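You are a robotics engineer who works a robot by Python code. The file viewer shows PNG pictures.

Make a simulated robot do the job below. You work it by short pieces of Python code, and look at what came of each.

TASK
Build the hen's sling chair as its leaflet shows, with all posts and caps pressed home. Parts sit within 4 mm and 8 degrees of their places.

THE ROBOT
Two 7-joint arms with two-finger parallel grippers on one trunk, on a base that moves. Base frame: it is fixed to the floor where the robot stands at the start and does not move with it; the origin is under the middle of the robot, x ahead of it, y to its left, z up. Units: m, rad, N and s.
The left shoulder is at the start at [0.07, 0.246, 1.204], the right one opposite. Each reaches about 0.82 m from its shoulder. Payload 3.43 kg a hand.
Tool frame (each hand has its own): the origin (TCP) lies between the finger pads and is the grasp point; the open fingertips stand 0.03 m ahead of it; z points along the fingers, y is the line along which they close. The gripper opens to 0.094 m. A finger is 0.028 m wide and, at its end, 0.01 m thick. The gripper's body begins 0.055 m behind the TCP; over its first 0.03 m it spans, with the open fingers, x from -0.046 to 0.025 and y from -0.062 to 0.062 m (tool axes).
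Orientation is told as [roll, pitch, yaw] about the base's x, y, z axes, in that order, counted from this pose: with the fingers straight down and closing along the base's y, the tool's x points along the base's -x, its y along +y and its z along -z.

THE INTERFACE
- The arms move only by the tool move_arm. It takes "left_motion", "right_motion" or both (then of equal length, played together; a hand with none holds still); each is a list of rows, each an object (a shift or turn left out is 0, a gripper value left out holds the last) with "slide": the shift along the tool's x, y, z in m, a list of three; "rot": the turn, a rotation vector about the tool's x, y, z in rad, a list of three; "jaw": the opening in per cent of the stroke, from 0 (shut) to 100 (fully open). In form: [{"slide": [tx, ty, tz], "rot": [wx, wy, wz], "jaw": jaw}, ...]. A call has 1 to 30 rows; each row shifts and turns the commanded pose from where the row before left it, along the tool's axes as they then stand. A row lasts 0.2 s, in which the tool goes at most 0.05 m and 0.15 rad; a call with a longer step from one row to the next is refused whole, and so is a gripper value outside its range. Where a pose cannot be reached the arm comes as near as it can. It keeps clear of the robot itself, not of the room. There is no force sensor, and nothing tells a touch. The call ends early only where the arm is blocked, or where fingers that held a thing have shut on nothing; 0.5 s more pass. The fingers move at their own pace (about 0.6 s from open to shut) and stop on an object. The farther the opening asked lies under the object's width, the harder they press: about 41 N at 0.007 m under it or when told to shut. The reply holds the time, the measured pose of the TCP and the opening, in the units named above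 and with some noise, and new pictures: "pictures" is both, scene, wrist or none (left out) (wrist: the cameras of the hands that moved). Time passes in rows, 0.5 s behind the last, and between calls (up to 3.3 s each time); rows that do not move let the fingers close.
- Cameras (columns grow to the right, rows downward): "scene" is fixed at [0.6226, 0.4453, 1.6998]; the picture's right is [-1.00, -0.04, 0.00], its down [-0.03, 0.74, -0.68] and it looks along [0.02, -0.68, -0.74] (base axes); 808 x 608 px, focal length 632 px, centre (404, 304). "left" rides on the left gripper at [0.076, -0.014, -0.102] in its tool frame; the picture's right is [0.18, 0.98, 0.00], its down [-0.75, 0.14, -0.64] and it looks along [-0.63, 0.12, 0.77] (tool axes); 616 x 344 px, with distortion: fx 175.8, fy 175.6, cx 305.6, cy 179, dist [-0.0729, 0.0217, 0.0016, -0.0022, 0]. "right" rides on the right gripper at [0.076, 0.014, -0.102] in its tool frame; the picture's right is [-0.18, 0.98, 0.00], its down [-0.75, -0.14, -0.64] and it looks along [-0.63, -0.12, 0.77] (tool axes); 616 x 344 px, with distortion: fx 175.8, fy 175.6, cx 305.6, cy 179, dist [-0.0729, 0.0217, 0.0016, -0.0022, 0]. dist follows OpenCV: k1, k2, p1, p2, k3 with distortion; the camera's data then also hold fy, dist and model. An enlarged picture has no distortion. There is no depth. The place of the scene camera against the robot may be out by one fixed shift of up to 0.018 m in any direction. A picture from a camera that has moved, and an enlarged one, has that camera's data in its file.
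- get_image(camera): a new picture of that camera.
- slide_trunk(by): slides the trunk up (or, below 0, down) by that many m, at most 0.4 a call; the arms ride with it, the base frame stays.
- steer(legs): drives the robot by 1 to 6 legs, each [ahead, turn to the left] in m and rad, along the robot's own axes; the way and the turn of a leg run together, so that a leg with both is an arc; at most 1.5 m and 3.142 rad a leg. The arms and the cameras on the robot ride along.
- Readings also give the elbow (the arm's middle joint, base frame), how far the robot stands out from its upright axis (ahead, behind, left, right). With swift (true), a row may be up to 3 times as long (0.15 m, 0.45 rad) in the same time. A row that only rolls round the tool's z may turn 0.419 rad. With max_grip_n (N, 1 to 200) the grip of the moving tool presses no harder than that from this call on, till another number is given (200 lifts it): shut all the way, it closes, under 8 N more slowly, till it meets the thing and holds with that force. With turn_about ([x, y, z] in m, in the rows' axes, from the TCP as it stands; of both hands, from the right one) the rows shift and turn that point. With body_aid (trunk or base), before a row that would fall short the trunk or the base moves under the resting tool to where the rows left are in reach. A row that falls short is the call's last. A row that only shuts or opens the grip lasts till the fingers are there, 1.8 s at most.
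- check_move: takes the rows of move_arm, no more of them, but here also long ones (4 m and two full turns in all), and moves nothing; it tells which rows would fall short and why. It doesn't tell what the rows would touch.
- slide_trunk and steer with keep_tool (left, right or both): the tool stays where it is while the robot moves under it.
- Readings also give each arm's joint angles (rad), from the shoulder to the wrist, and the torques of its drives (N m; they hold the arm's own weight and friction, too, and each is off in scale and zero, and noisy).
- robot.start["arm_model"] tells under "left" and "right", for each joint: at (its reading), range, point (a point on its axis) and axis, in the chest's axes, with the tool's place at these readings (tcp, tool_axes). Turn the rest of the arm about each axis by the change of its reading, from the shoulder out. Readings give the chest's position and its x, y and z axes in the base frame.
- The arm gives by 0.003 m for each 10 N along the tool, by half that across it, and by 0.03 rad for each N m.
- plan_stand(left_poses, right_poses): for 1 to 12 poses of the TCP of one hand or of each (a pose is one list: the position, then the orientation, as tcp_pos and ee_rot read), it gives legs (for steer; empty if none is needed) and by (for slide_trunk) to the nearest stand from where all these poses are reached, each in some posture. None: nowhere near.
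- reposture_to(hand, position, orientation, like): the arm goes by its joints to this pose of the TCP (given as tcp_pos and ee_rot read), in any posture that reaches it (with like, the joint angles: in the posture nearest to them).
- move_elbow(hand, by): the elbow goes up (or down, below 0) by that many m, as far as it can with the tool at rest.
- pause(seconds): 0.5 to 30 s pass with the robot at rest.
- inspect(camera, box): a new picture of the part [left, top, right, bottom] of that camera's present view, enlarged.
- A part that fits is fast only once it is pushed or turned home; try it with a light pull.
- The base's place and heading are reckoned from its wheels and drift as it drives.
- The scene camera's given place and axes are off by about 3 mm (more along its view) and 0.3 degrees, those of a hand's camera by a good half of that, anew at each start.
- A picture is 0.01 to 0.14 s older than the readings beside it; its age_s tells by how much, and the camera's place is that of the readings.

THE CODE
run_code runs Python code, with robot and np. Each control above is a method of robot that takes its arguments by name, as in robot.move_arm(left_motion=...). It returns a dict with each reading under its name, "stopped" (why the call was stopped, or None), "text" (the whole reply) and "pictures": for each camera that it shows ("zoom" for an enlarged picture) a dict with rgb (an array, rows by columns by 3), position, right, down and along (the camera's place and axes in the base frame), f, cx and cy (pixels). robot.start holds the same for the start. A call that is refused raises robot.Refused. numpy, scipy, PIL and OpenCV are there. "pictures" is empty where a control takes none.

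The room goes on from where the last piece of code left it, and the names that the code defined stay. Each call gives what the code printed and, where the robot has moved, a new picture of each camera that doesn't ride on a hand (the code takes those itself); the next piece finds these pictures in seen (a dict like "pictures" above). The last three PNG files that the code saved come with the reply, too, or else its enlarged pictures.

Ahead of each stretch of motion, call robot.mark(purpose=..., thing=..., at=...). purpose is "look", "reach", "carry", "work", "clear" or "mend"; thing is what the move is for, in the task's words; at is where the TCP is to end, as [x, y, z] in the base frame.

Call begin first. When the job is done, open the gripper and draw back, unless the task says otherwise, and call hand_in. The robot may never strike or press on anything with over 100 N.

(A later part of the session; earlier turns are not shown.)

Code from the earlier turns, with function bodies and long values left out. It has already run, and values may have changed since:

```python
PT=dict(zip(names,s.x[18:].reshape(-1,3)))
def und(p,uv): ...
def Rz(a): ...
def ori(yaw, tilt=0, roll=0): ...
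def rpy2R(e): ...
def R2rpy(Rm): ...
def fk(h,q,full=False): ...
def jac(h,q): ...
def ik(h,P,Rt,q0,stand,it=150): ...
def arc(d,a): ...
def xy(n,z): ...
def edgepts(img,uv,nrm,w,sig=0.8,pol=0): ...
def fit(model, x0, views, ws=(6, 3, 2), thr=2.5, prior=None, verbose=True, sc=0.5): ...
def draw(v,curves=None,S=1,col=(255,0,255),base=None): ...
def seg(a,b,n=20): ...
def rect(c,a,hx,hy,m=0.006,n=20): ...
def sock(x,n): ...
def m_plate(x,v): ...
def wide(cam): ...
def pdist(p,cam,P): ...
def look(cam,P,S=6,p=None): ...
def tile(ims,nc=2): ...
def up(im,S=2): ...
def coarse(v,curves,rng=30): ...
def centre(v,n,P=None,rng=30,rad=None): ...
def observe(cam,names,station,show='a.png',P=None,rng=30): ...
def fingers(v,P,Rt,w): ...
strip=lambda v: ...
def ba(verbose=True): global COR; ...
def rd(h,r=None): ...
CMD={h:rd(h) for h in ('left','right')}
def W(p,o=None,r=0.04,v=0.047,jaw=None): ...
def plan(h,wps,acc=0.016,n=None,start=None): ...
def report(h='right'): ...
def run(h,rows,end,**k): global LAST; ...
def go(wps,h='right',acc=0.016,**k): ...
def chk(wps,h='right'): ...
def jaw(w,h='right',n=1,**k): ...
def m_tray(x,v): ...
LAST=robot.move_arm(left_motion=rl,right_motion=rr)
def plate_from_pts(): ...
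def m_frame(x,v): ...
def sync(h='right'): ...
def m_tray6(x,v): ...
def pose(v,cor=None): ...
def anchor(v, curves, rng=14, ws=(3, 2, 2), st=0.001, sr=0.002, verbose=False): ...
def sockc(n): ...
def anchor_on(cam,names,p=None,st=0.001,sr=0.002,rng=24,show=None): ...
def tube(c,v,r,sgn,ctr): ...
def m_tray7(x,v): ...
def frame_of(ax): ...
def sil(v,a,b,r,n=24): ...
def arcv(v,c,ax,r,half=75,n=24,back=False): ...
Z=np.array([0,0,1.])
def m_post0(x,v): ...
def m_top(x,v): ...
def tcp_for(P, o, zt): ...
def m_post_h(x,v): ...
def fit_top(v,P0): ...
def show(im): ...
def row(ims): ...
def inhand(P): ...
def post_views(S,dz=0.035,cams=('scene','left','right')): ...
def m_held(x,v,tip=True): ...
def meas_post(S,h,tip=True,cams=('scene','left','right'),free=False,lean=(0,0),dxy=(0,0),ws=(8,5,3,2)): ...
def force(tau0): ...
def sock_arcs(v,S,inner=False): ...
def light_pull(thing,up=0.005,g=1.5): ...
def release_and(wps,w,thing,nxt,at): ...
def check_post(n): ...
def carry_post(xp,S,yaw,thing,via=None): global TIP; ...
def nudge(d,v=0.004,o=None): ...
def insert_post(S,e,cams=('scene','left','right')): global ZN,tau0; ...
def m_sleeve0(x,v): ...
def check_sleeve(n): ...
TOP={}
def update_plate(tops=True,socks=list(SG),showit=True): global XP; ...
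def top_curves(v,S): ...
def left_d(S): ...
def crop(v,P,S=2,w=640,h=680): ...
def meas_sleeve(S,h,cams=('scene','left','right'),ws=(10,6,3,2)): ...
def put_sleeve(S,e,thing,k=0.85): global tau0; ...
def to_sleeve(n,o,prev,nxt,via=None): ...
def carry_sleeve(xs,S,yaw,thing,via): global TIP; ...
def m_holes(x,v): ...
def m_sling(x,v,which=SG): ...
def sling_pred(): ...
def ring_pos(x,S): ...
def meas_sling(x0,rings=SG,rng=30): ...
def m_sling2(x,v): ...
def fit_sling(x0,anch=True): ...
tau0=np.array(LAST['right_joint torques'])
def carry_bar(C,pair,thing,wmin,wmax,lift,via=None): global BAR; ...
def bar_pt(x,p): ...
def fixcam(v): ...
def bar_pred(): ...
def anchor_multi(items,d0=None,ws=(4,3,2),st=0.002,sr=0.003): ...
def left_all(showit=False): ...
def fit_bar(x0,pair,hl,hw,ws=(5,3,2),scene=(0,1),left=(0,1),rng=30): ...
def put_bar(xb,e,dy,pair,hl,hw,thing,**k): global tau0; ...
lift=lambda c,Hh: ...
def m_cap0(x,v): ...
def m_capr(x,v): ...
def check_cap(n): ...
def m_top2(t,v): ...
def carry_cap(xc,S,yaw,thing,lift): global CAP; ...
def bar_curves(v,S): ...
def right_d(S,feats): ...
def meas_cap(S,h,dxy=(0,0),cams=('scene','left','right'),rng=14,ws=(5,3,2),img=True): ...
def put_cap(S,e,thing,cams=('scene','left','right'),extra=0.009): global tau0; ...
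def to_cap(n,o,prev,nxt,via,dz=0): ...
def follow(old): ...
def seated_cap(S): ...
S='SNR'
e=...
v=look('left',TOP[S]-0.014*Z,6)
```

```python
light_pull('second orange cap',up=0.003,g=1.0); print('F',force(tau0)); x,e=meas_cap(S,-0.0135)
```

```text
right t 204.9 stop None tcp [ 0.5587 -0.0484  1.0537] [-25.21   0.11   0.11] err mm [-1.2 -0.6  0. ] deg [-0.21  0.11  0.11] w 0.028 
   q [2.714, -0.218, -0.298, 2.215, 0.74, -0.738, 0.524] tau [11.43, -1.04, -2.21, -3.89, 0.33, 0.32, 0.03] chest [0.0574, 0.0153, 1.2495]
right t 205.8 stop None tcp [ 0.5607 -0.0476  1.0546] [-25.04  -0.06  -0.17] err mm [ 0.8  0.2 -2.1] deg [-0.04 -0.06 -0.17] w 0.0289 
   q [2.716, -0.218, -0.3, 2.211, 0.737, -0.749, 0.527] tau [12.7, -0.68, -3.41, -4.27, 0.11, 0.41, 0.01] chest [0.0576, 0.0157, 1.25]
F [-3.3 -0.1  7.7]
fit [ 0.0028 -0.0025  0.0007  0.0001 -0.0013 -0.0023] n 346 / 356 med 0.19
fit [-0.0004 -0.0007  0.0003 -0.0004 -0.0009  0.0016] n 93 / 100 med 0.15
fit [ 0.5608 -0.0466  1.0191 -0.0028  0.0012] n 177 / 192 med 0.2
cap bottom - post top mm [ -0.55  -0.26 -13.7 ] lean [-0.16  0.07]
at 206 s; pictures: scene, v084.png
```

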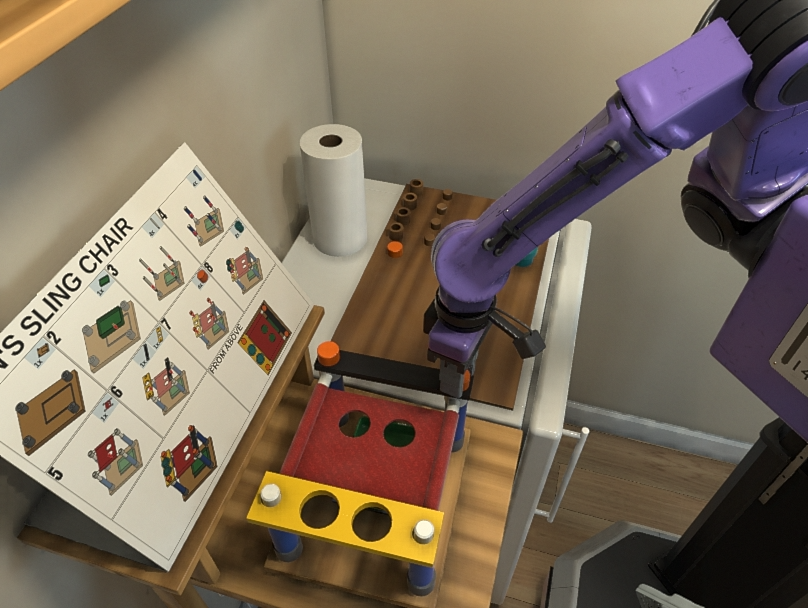

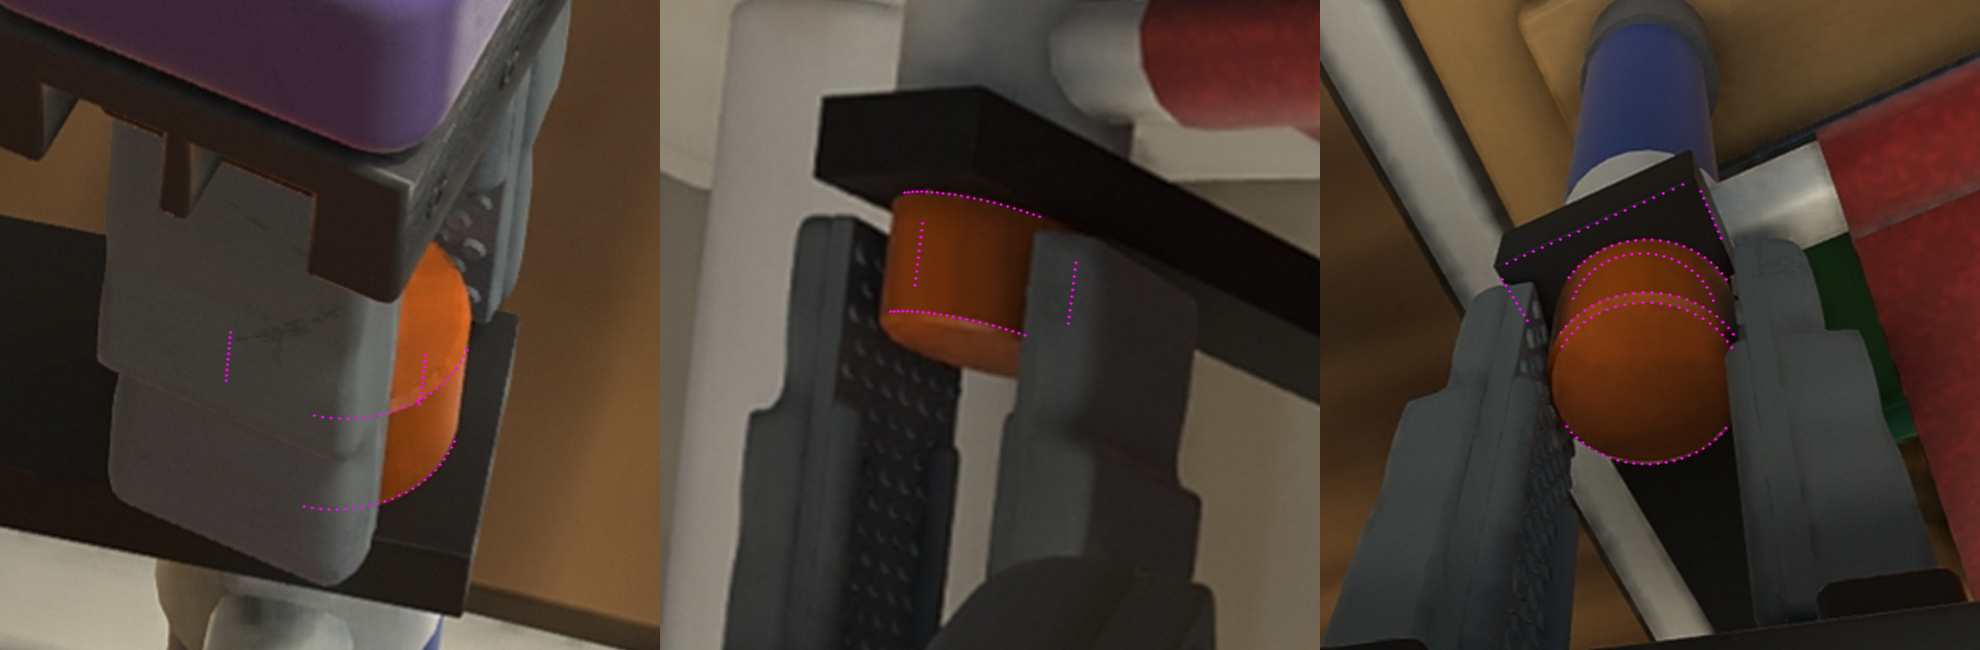

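```python
print(PT['c2'],PT.get('u1'),PT.get('u2'))
xc=to_cap('c2',(-22,0,0),'second orange cap','third orange cap',(0.54,-0.15,-24))
show(row([seated_cap('SNR'),seated_cap('SFR')]))
```

```text
[ 0.4844 -0.4656  0.8732] [ 0.3944 -0.5526  0.8947] [ 0.4195 -0.4642  0.8947]
17 rows: every row is in reach
right t 206.7 stop None tcp [ 0.5605 -0.0485  1.0557] [-24.98  -0.11  -0.06] err mm [ 0.6 -0.7 -1. ] deg [ 0.02 -0.11 -0.06] w 0.0516 
   q [2.719, -0.22, -0.3, 2.21, 0.737, -0.752, 0.531] tau [10.05, -0.01, -2.66, -3.7, 0.06, 0.14, 0.03] chest [0.0568, 0.0151, 1.25]
right t 210.5 stop None tcp [ 0.4843 -0.4641  0.8915] [-22.  -0.   0.] err mm [-0.1  1.5  1.8] deg [-0. -0.  0.] w 0.0516 
   q [2.709, 0.913, -1.244, 1.857, 0.607, -0.41, -0.819] tau [3.0, -17.74, -2.34, -2.63, -0.09, 0.12, 0.01] chest [0.0572, 0.0163, 1.2504]
fit [ 0.6698  0.0393  0.894  -0.1963] n 170 / 180 med 0.5
plate moved mm [-0.15  0.05  0.  ] deg -0.078
fit [ 0.4852 -0.4666  0.873 ] n 64 / 64 med 0.16
cap - expected mm [ 0.8 -1.  -0.2] in tool [-1.8 -2.  18.5]
fit [ 0.0033 -0.0023  0.0007  0.0003 -0.0024 -0.0024] n 348 / 356 med 0.2
fit [ 0.561  -0.0463  1.0191  0.0001 -0.0007] n 240 / 240 med 0.14
SNR cap - post top [  0.    -0.18 -13.73] [ 0.   -0.04]
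fit [ 0.0033 -0.0024  0.0007  0.0003 -0.0024 -0.0025] n 344 / 356 med 0.19
fit [ 0.7378 -0.0817  1.0186  0.0003 -0.0031] n 240 / 240 med 0.22
SFR cap - post top [  0.19  -0.48 -14.27] [ 0.01 -0.18]
at 211 s; pictures: scene, v085.png, v086.png
```

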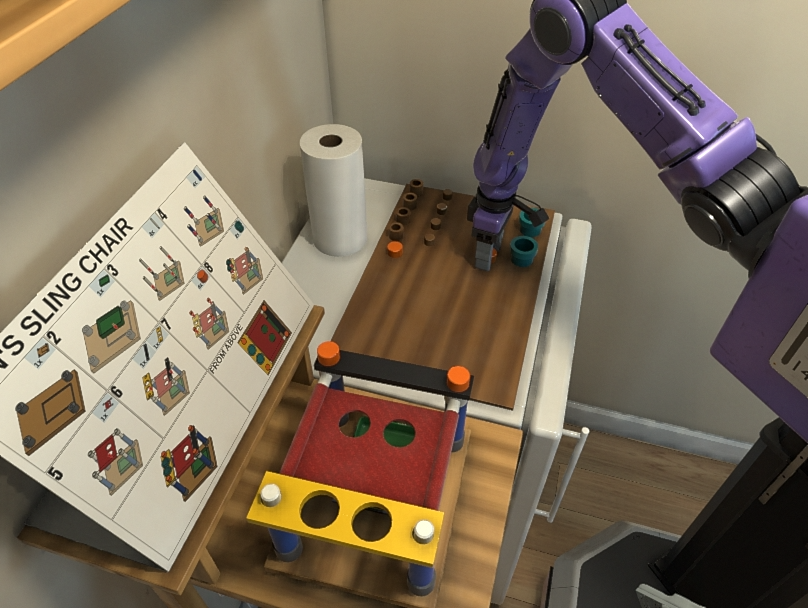

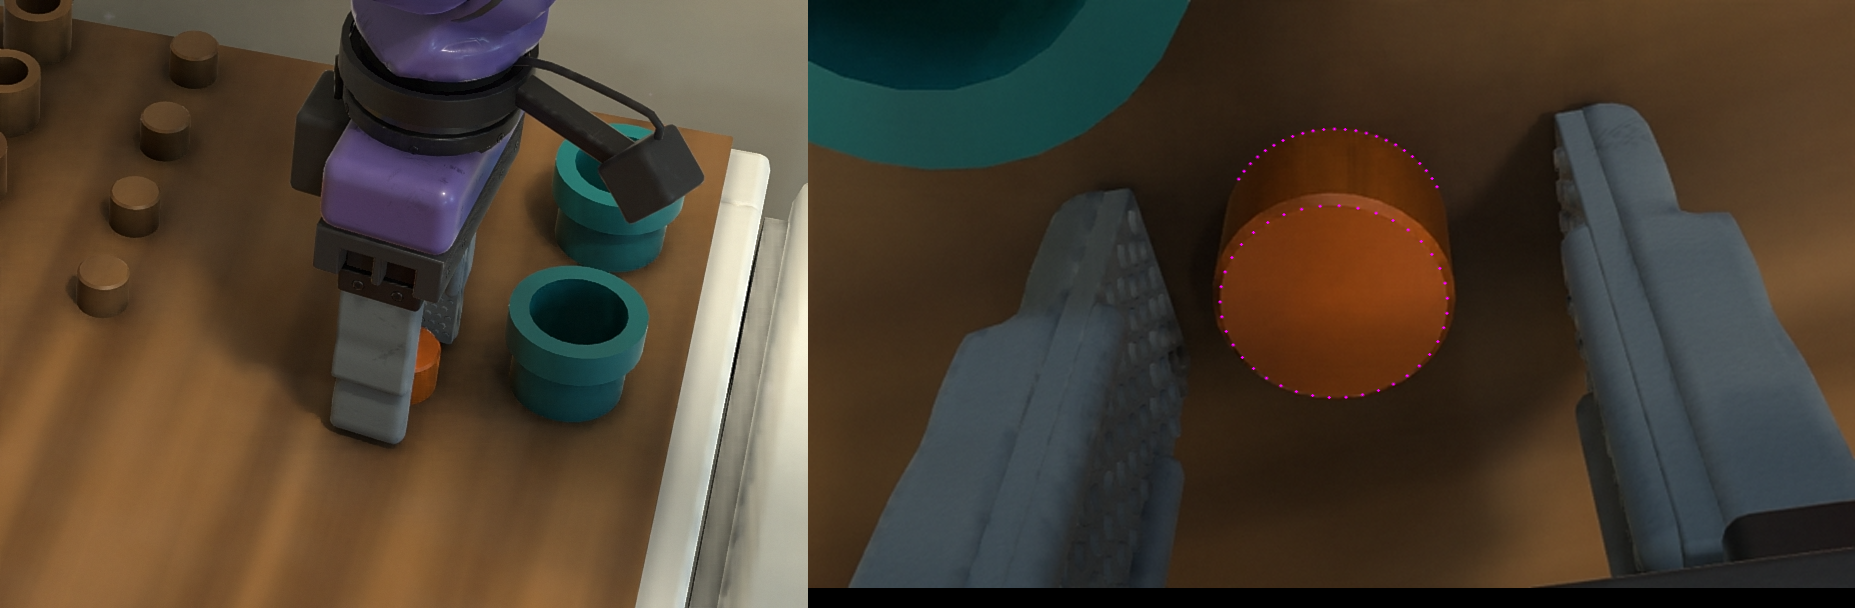

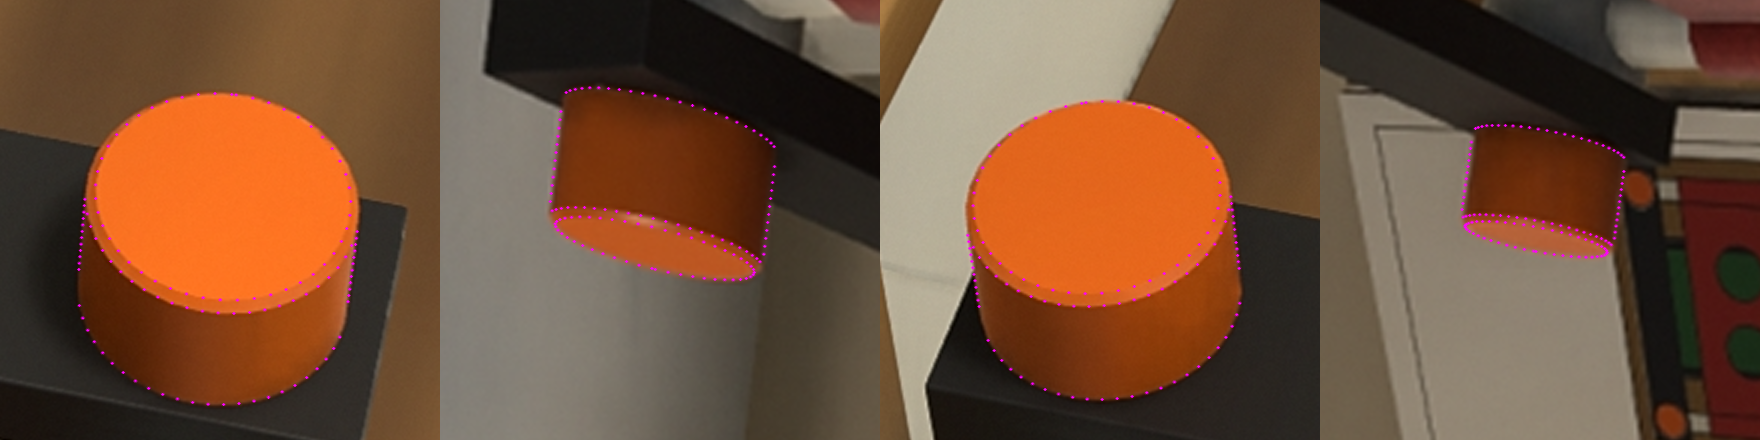

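```python
S='SNL'; FREE_TOPS=['SNL','SFL']
carry_cap(xc,S,-25,'third orange cap',lambda c,Hh:[W(c[:3]+[0.004,0,0.07],r=0.035),W([0.55,-0.16,Hh[2]+0.025],(-25,c[4],0),r=0.05)])
print(LAST['right_grip_width'],CAP)
x,e=meas_cap(S,0.007,cams=('left','right'))
```

```text
20 rows: every row is in reach
right t 211.1 stop None tcp [ 0.4845 -0.4642  0.8915] [-22.    -0.    -0.11] err mm [0.1 1.4 1.8] deg [-0.   -0.   -0.11] w 0.0282 
   q [2.709, 0.913, -1.243, 1.855, 0.607, -0.408, -0.819] tau [2.1, -17.29, -2.19, -2.61, 0.02, 0.09, 0.04] chest [0.0571, 0.0165, 1.2504]
right t 215.6 stop None tcp [0.5998 0.1626 1.0773] [-24.75   0.17  -0.11] err mm [-0.6  2.   0.5] deg [ 0.25  0.17 -0.11] w 0.0282 
   q [2.489, -0.199, 0.091, 1.592, 0.401, -1.03, 1.363] tau [14.09, 2.54, -1.88, -4.52, -0.04, 0.15, 0.03] chest [0.0572, 0.0167, 1.2509]
0.0282 [-0.0018  0.      0.0365]
fit [ 0.0033 -0.0024  0.0006  0.0003 -0.0024 -0.002 ] n 351 / 356 med 0.21
fit [ 0.0011 -0.0005  0.0013  0.0001  0.0004  0.0004] n 52 / 52 med 0.11
fit [ 0.6016  0.1637  1.0415 -0.0019  0.0007] n 144 / 144 med 0.11
cap bottom - post top mm [-0.43  3.83  8.62] lean [-0.11  0.04]
at 216 s; pictures: scene, v087.png
```

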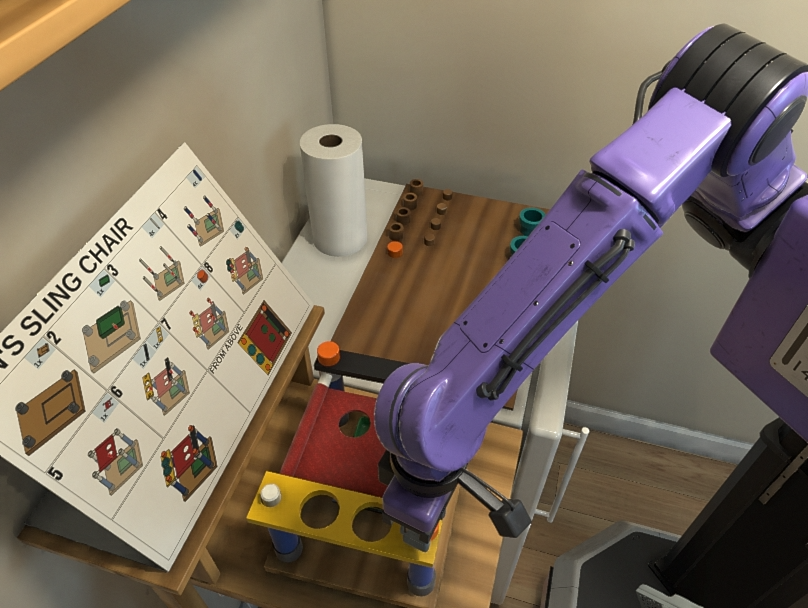

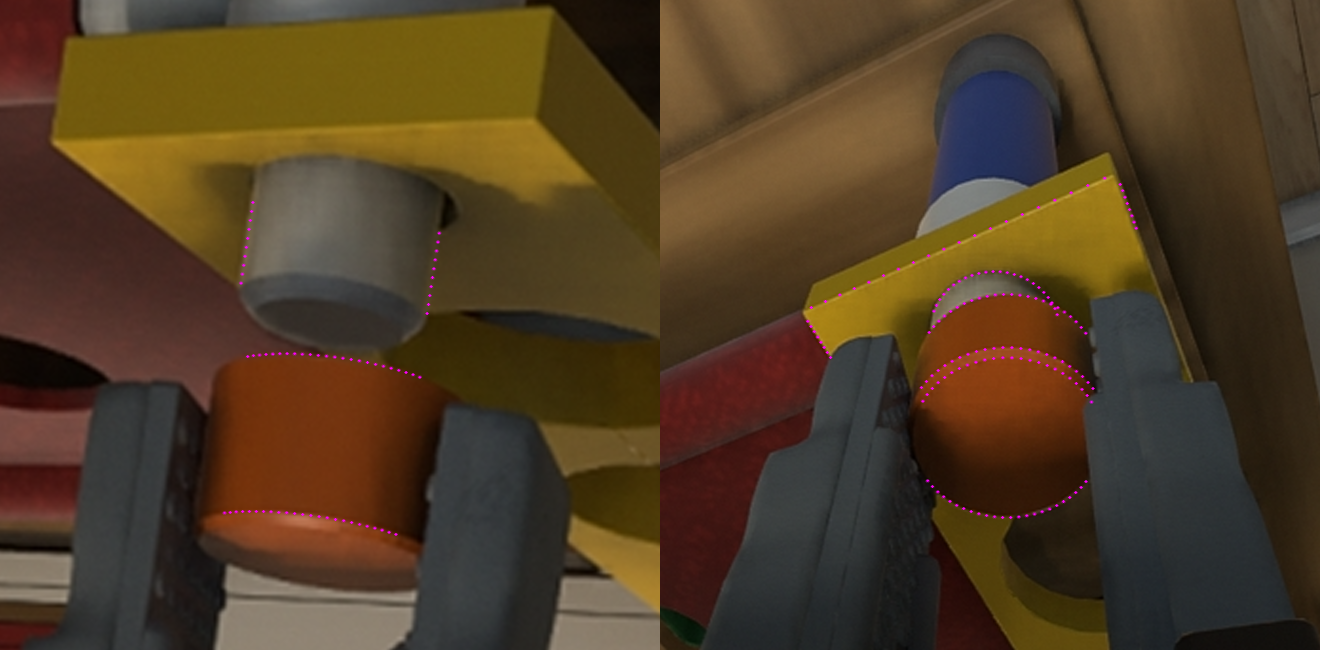

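```python
FREE_TOPS=['SFL']
e2=e.copy(); e2[1]=(e[1]-0.001)/0.85
x,e=put_cap(S,e2,'third orange cap',cams=('left','right'))
```

```text
right t 217.4 stop None tcp [0.6005 0.1583 1.0627] [-24.75   0.17  -0.11] err mm [-0.2  0.5 -1.5] deg [ 0.25  0.17 -0.11] w 0.0282 
   q [2.466, -0.195, 0.084, 1.606, 0.391, -0.988, 1.339] tau [14.29, 2.54, -1.84, -4.87, -0.02, -0.03, 0.06] chest [0.0571, 0.0168, 1.2509]
F [0.8 0.9 0.8]
fit [ 0.0027 -0.0026  0.0005 -0.     -0.0017 -0.0013] n 263 / 268 med 0.2
fit [ 0.0009  0.0002  0.001  -0.0001  0.0003  0.0001] n 50 / 52 med 0.11
fit [ 0.6026  0.159   1.0271 -0.0003 -0.002 ] n 143 / 144 med 0.08
cap bottom - post top mm [ 0.57 -0.86 -5.73] lean [-0.02 -0.11]
right t 218.5 stop None tcp [0.6006 0.1595 1.0544] [-24.81   0.46   0.29] err mm [0.3 1.  8. ] deg [0.19 0.46 0.29] w 0.0282 
   q [2.44, -0.199, 0.08, 1.597, 0.386, -0.963, 1.332] tau [4.43, 1.21, -0.61, -0.71, 0.25, 0.27, 0.02] chest [0.0549, 0.0161, 1.2505]
F [  4.5   4.9 -20.9]
fit [ 0.0028 -0.0027  0.0004  0.0003 -0.002  -0.002 ] n 267 / 268 med 0.21
fit [ 0.0007 -0.0004  0.0001  0.0001  0.0001  0.0002] n 37 / 52 med 0.07
fit [ 0.6022  0.1598  1.019  -0.0036 -0.0042] n 143 / 144 med 0.15
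cap bottom - post top mm [  0.23  -0.1  -13.86] lean [-0.21 -0.24]
at 219 s; pictures: scene, v088.png, v089.png
```

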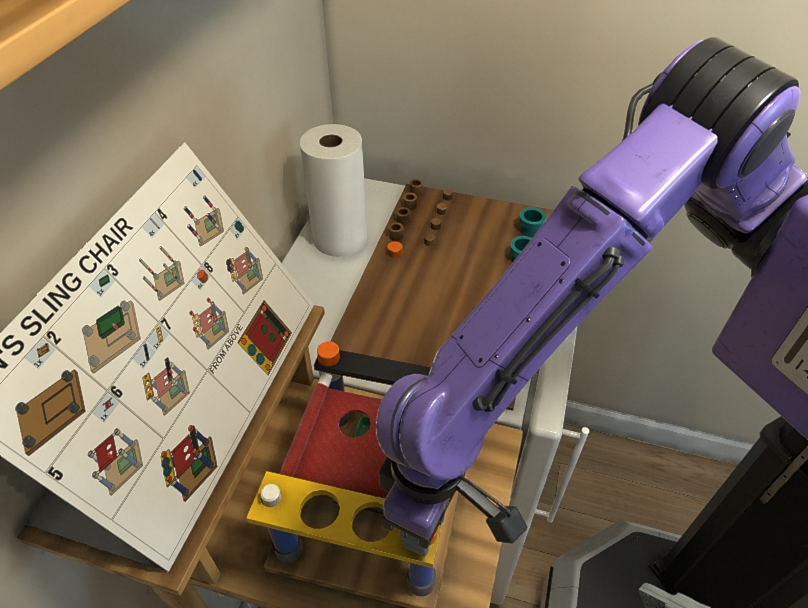

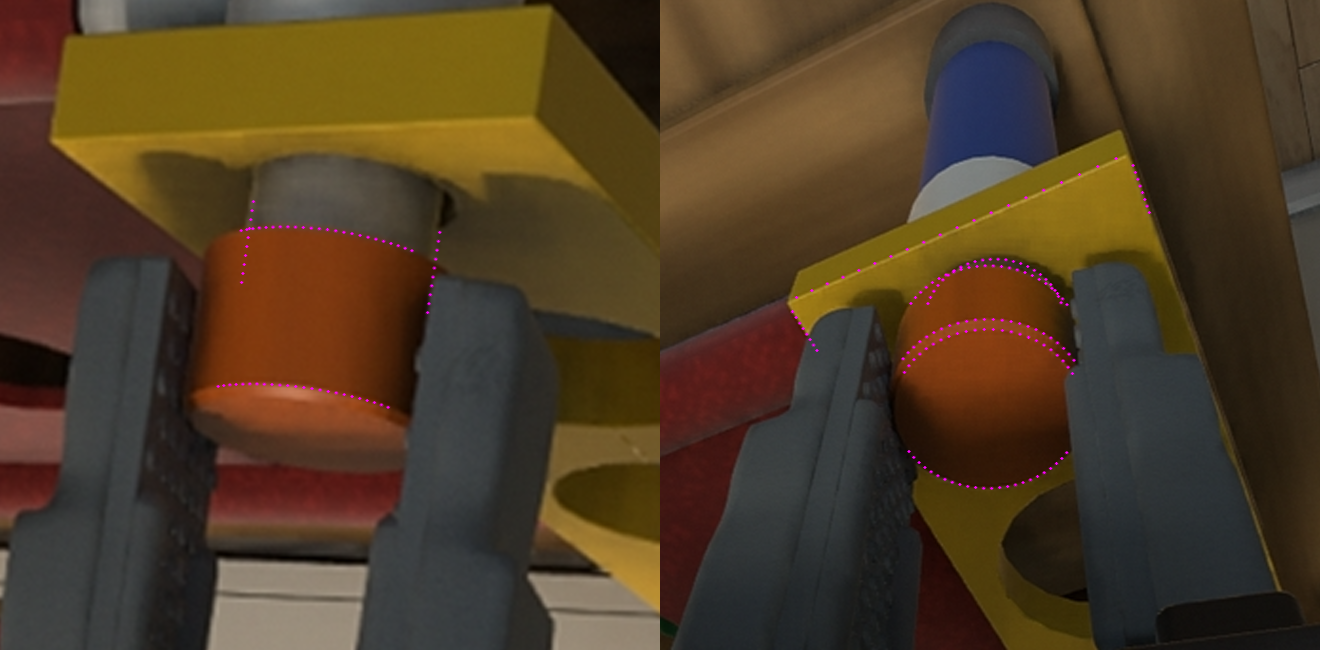

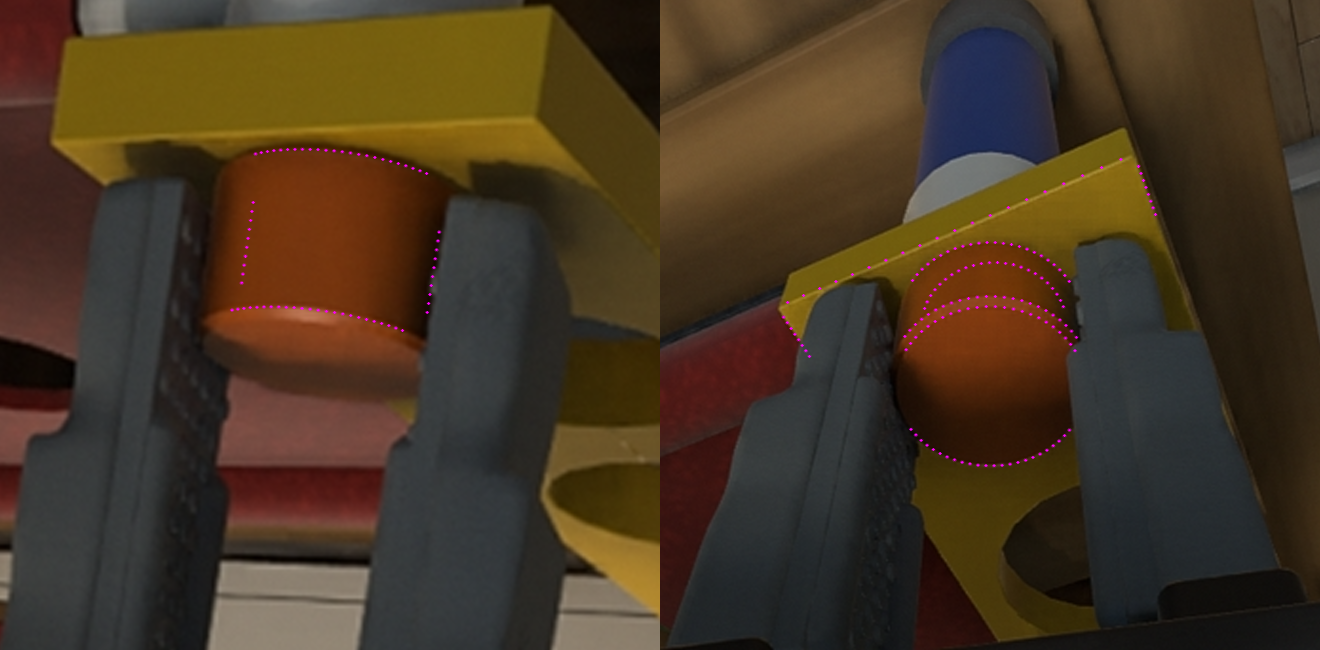

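```python
light_pull('third orange cap',up=0.0035,g=1.0); print('F',force(tau0)); x,e=meas_cap(S,-0.0135,cams=('left','right'))
# plan the last cap
print(PT['c4'],TOP['SFL'])
c=CMD['right'].copy()
for yaw in (-30,-20,-11,0):
    o1=(yaw,7,0); Hh=tcp_for(TOP['SFL']+[0,0,0.0075+0.012],o1,0.022)
    print(yaw,Hh,chk([W([c[0],c[1],1.1]),W(Hh+[0,0,0.02],o1),W(Hh-[0,0,0.033])]))
```

```text
right t 219.3 stop None tcp [0.6006 0.1596 1.0544] [-24.75   0.4    0.  ] err mm [0.3 1.1 0. ] deg [0.25 0.4  0.  ] w 0.0282 
   q [2.45, -0.201, 0.082, 1.607, 0.386, -0.963, 1.333] tau [12.61, 1.77, -0.86, -3.28, 0.24, 0.07, 0.04] chest [0.0578, 0.0153, 1.2493]
right t 220.2 stop None tcp [0.6007 0.1596 1.0544] [-24.81   0.17   0.  ] err mm [ 0.4  1.1 -3.5] deg [0.19 0.17 0.  ] w 0.0294 
   q [2.45, -0.199, 0.084, 1.607, 0.387, -0.967, 1.333] tau [15.8, 2.73, -1.18, -4.4, 0.24, 0.02, 0.05] chest [0.0582, 0.0154, 1.251]
F [-4.5 -2.   4.6]
fit [ 0.0037 -0.0012 -0.0005  0.0009 -0.0024 -0.0007] n 265 / 268 med 0.22
fit [ 0.0005 -0.0021  0.0011  0.0006 -0.      0.0007] n 36 / 52 med 0.13
fit [ 0.6027  0.1595  1.018  -0.     -0.0043] n 140 / 144 med 0.18
cap bottom - post top mm [  0.66  -0.38 -14.88] lean [-0.   -0.25]
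[ 0.6685 -0.4738  0.8732] [0.7785 0.1248 1.0328]
9 rows: every row is in reach
-30 [0.7762 0.1261 1.0742] every row is in reach
9 rows: every row is in reach
-20 [0.776  0.1257 1.0742] every row is in reach
9 rows: every row is in reach
-11 [0.7759 0.1253 1.0742] every row is in reach
9 rows: every row is in reach
0 [0.7759 0.1248 1.0742] every row is in reach
at 220 s; pictures: scene, v090.png
```

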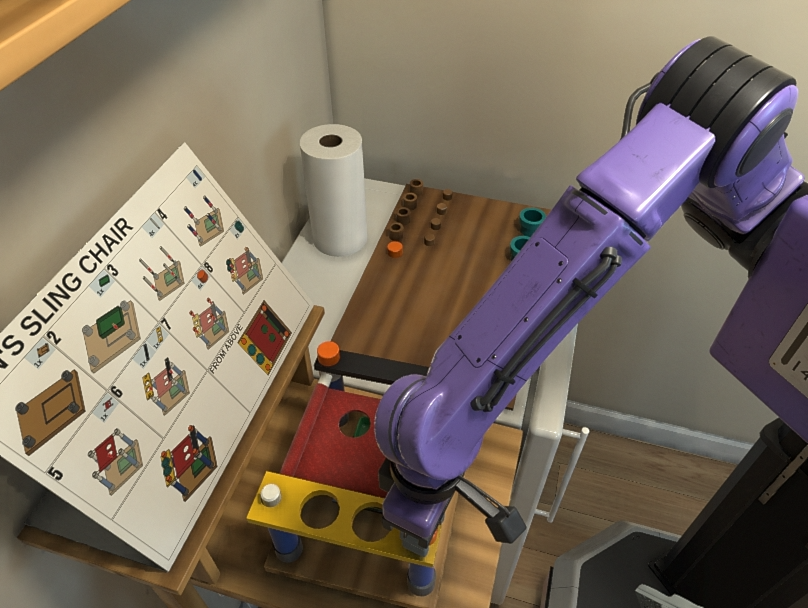

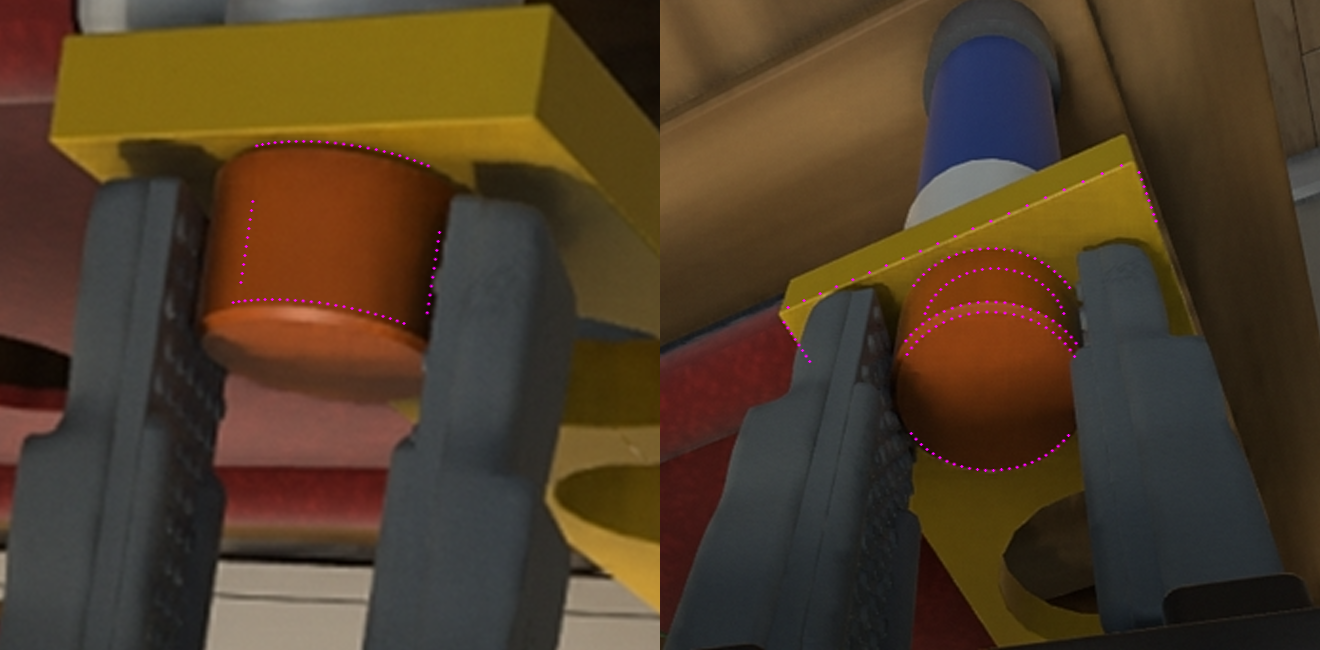

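```python
print(nudge([0,0,0.0025],v=0.003)); print('F',force(tau0)); x,e=meas_cap(S,-0.0138,cams=('left','right'),ws=(3,2,2))
```

```text
right t 221.3 stop None tcp [0.5994 0.1584 1.0583] [-24.81  -0.    -0.17] err mm [-0.9 -0.1 -2.1] deg [ 0.19 -0.   -0.17] w 0.0293 
   q [2.454, -0.197, 0.084, 1.606, 0.391, -0.979, 1.337] tau [17.51, 4.05, -2.02, -5.97, 0.02, 0.37, 0.05] chest [0.0579, 0.0154, 1.251]
[-0.0013 -0.0012  0.0039]
F [-1.  -2.6  7.3]
fit [ 0.004  -0.0014 -0.0005  0.0005 -0.0029 -0.0009] n 260 / 268 med 0.21
fit [ 0.0006 -0.0002  0.0007  0.      0.0002  0.0001] n 36 / 52 med 0.09
fit [ 0.6023  0.1597  1.0188 -0.0013 -0.005 ] n 141 / 144 med 0.15
cap bottom - post top mm [  0.27  -0.15 -14.03] lean [-0.08 -0.28]
at 221 s; pictures: scene, v091.png
```

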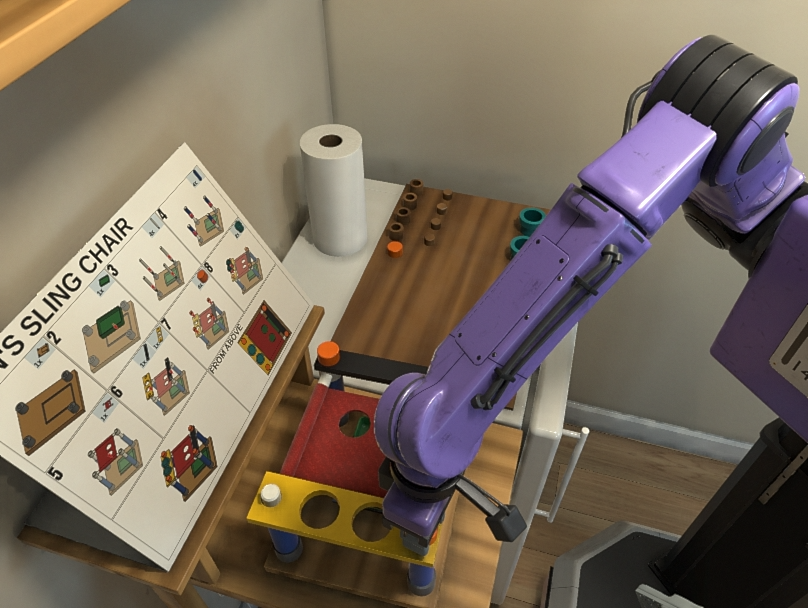

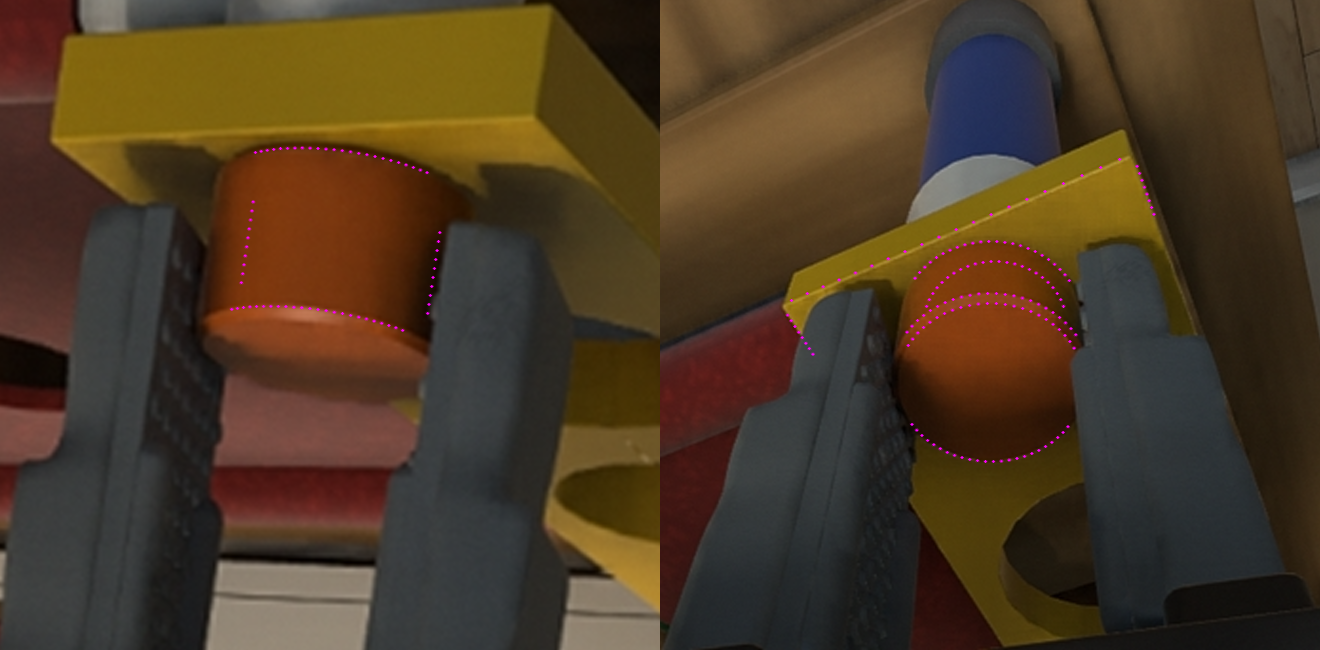

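```python
xc=to_cap('c4',(-55,7,0),'third orange cap','fourth orange cap',(0.61,-0.15,-42),dz=0.001)
show(row([seated_cap('SNL')]))
```

```text
21 rows: every row is in reach
right t 222.0 stop None tcp [0.5996 0.1595 1.0595] [-24.81  -0.    -0.06] err mm [-0.7  1.  -0.9] deg [ 0.19 -0.   -0.06] w 0.0526 
   q [2.457, -0.197, 0.084, 1.604, 0.391, -0.983, 1.339] tau [14.66, 2.34, -1.55, -4.45, 0.03, 0.15, 0.05] chest [0.0571, 0.0153, 1.2503]
right t 226.7 stop None tcp [ 0.6673 -0.4713  0.8914] [-54.77   6.99  -0.17] err mm [0.4 0.3 0.9] deg [ 0.23 -0.01 -0.17] w 0.0526 
   q [2.405, 1.049, -0.703, 1.307, -0.028, -0.623, 0.63] tau [6.1, -16.42, -0.53, -4.25, -0.1, 0.25, 0.09] chest [0.0573, 0.0148, 1.2503]
fit [ 0.6697  0.0394  0.894  -0.1952] n 169 / 180 med 0.51
plate moved mm [-0.1   0.06  0.  ] deg 0.066
fit [ 0.6696 -0.4744  0.8734] n 63 / 64 med 0.17
cap - expected mm [ 1.1 -0.6  0.2] in tool [-1.7  0.1 18.3]
fit [ 0.0034 -0.0012 -0.0006  0.0007 -0.0016 -0.001 ] n 266 / 268 med 0.19
fit [ 0.6018  0.1597  1.0189  0.0011 -0.0027] n 239 / 240 med 0.2
SNL cap - post top [  0.03  -0.13 -13.94] [ 0.06 -0.15]
at 227 s; pictures: scene, v092.png, v093.png
```

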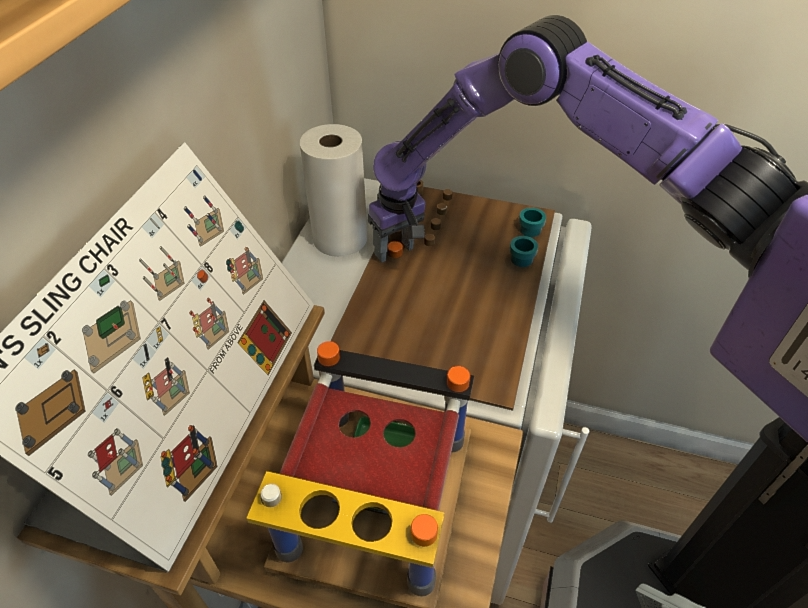

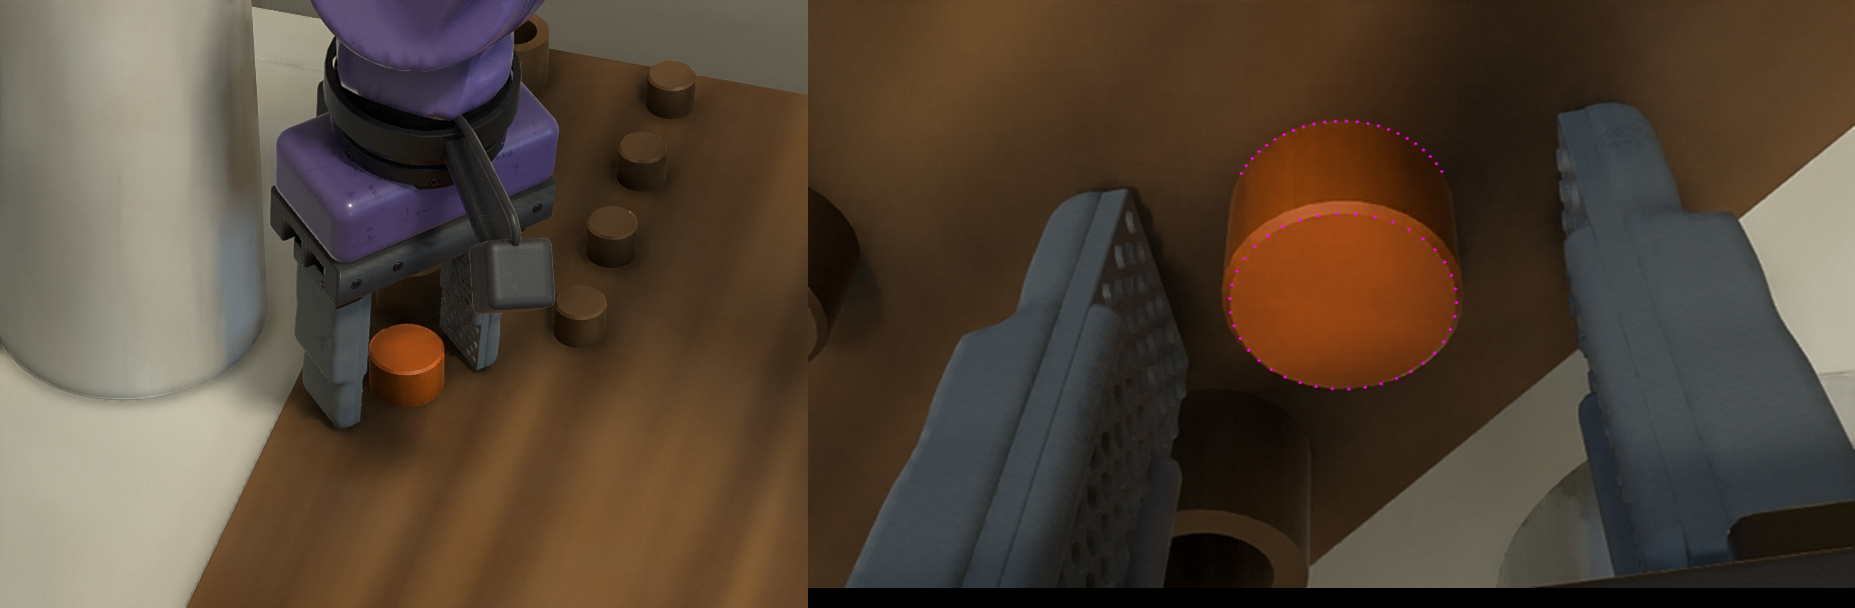

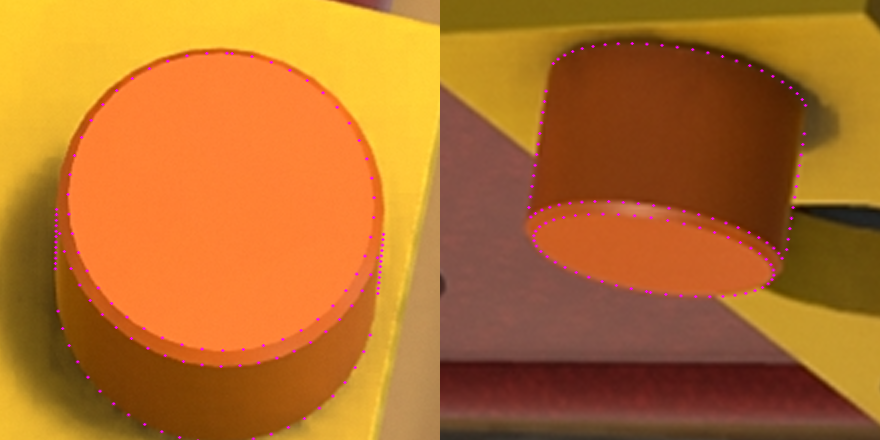

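```python
S='SFL'; FREE_TOPS=['SFL']
carry_cap(xc,S,-20,'fourth orange cap',lambda c,Hh:[W(c[:3]+[-0.004,0.004,0.06],r=0.035),W([0.65,-0.17,Hh[2]+0.025],(-38,c[4],0),r=0.06)])
print(LAST['right_grip_width'],CAP)
x,e=meas_cap(S,0.008,cams=('left','right'))
```

```text
20 rows: every row is in reach
right t 227.3 stop None tcp [ 0.6678 -0.4712  0.8911] [-54.77   6.99  -0.11] err mm [0.9 0.4 0.6] deg [ 0.23 -0.01 -0.11] w 0.028 
   q [2.403, 1.049, -0.7, 1.304, -0.028, -0.623, 0.632] tau [6.08, -16.67, -0.63, -3.96, -0.01, 0.2, 0.07] chest [0.0573, 0.0149, 1.2503]
right t 231.9 stop None tcp [0.774  0.127  1.0765] [-20.05   6.99   0.11] err mm [-0.7  0.7  0.2] deg [-0.05 -0.01  0.11] w 0.028 
   q [2.086, -0.024, -0.084, 0.913, 0.351, -1.29, 1.237] tau [18.81, -0.04, -1.38, -5.68, -0.02, 0.05, 0.07] chest [0.0584, 0.0141, 1.2498]
0.028 [0.0005 0.     0.0362]
fit [ 0.0035 -0.0012 -0.0005  0.0009 -0.0017 -0.0009] n 266 / 268 med 0.25
fit [ 0.0004 -0.0016  0.0001  0.0001 -0.0005  0.0007] n 117 / 152 med 0.25
fit [ 0.7786  0.1256  1.0398 -0.0071 -0.0013] n 143 / 144 med 0.12
cap bottom - post top mm [0.26 0.66 6.94] lean [-0.41 -0.07]
at 232 s; pictures: scene, v094.png
```

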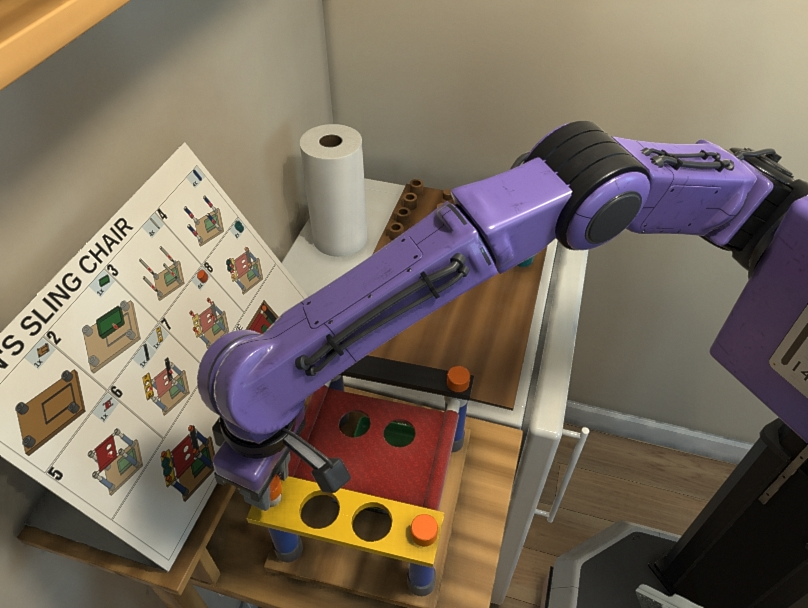

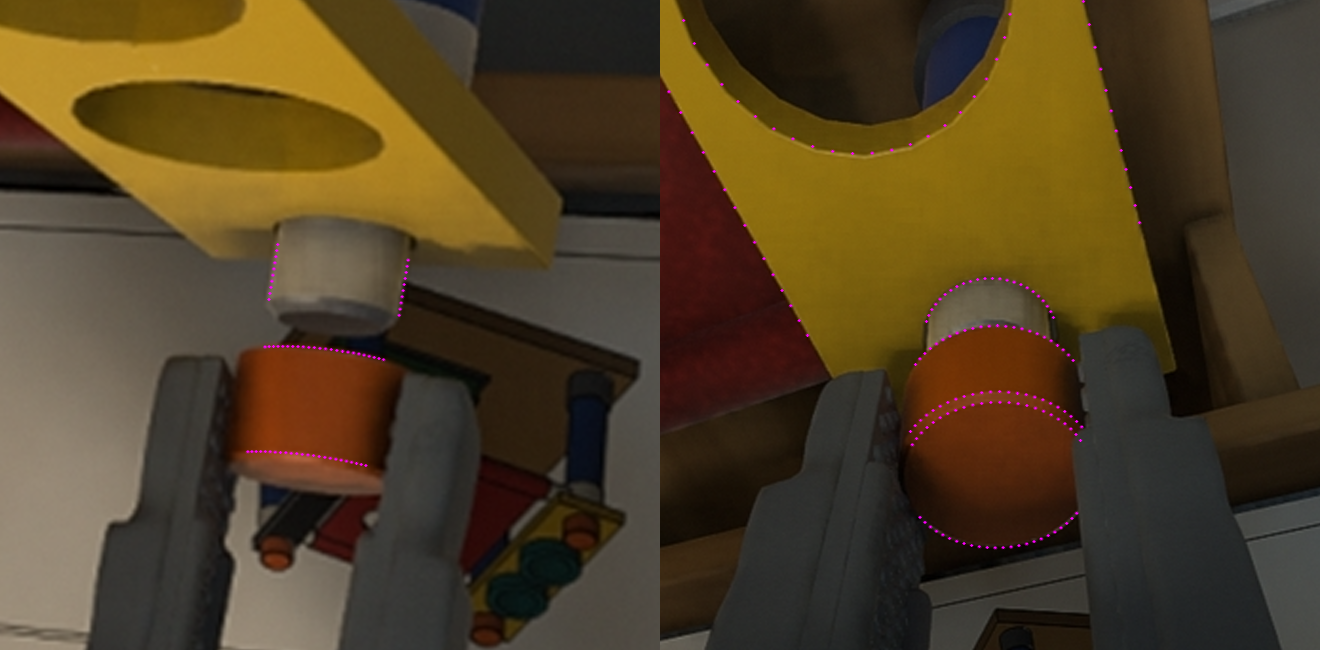

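```python
FREE_TOPS=[]
e2=e.copy(); e2[:2]*=0.6
x,e=put_cap(S,e2,'fourth orange cap',cams=('left','right'),extra=0.011)
```

```text
right t 233.4 stop None tcp [0.7743 0.1255 1.0641] [-20.05   6.99   0.11] err mm [-0.3 -0.4 -1.3] deg [-0.05 -0.01  0.11] w 0.028 
   q [2.065, -0.024, -0.086, 0.913, 0.346, -1.264, 1.23] tau [19.52, -1.33, -1.67, -5.31, -0.16, 0.22, 0.02] chest [0.0583, 0.0142, 1.2498]
F [-5.8 -1.1  1. ]
fit [ 0.0025  0.0008  0.0022  0.009  -0.0011  0.002 ] n 179 / 180 med 0.38
fit [-0.0001 -0.0003  0.0009 -0.0005 -0.0008  0.0006] n 111 / 152 med 0.28
fit [ 0.7796  0.1254  1.026  -0.0073 -0.0093] n 144 / 144 med 0.17
cap bottom - post top mm [ 1.25  0.47 -6.87] lean [-0.42 -0.53]
right t 234.8 stop None tcp [0.7726 0.1246 1.0546] [-20.11   7.28   0.17] err mm [-1.  -0.9  7.8] deg [-0.11  0.28  0.17] w 0.028 
   q [2.044, -0.026, -0.089, 0.909, 0.339, -1.241, 1.223] tau [10.06, -1.99, -0.52, -2.11, 0.55, 0.2, 0.06] chest [0.0549, 0.0151, 1.2487]
F [  4.    6.4 -15.4]
fit [ 0.0021  0.      0.0025  0.0101 -0.0005  0.0016] n 174 / 180 med 0.38
fit [ 0.0005 -0.0018  0.0012  0.     -0.0005  0.0004] n 102 / 152 med 0.29
fit [ 0.7793  0.1244  1.0172 -0.0037 -0.0068] n 144 / 144 med 0.16
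cap bottom - post top mm [  0.95  -0.51 -15.67] lean [-0.21 -0.39]
at 235 s; pictures: scene, v095.png, v096.png
```

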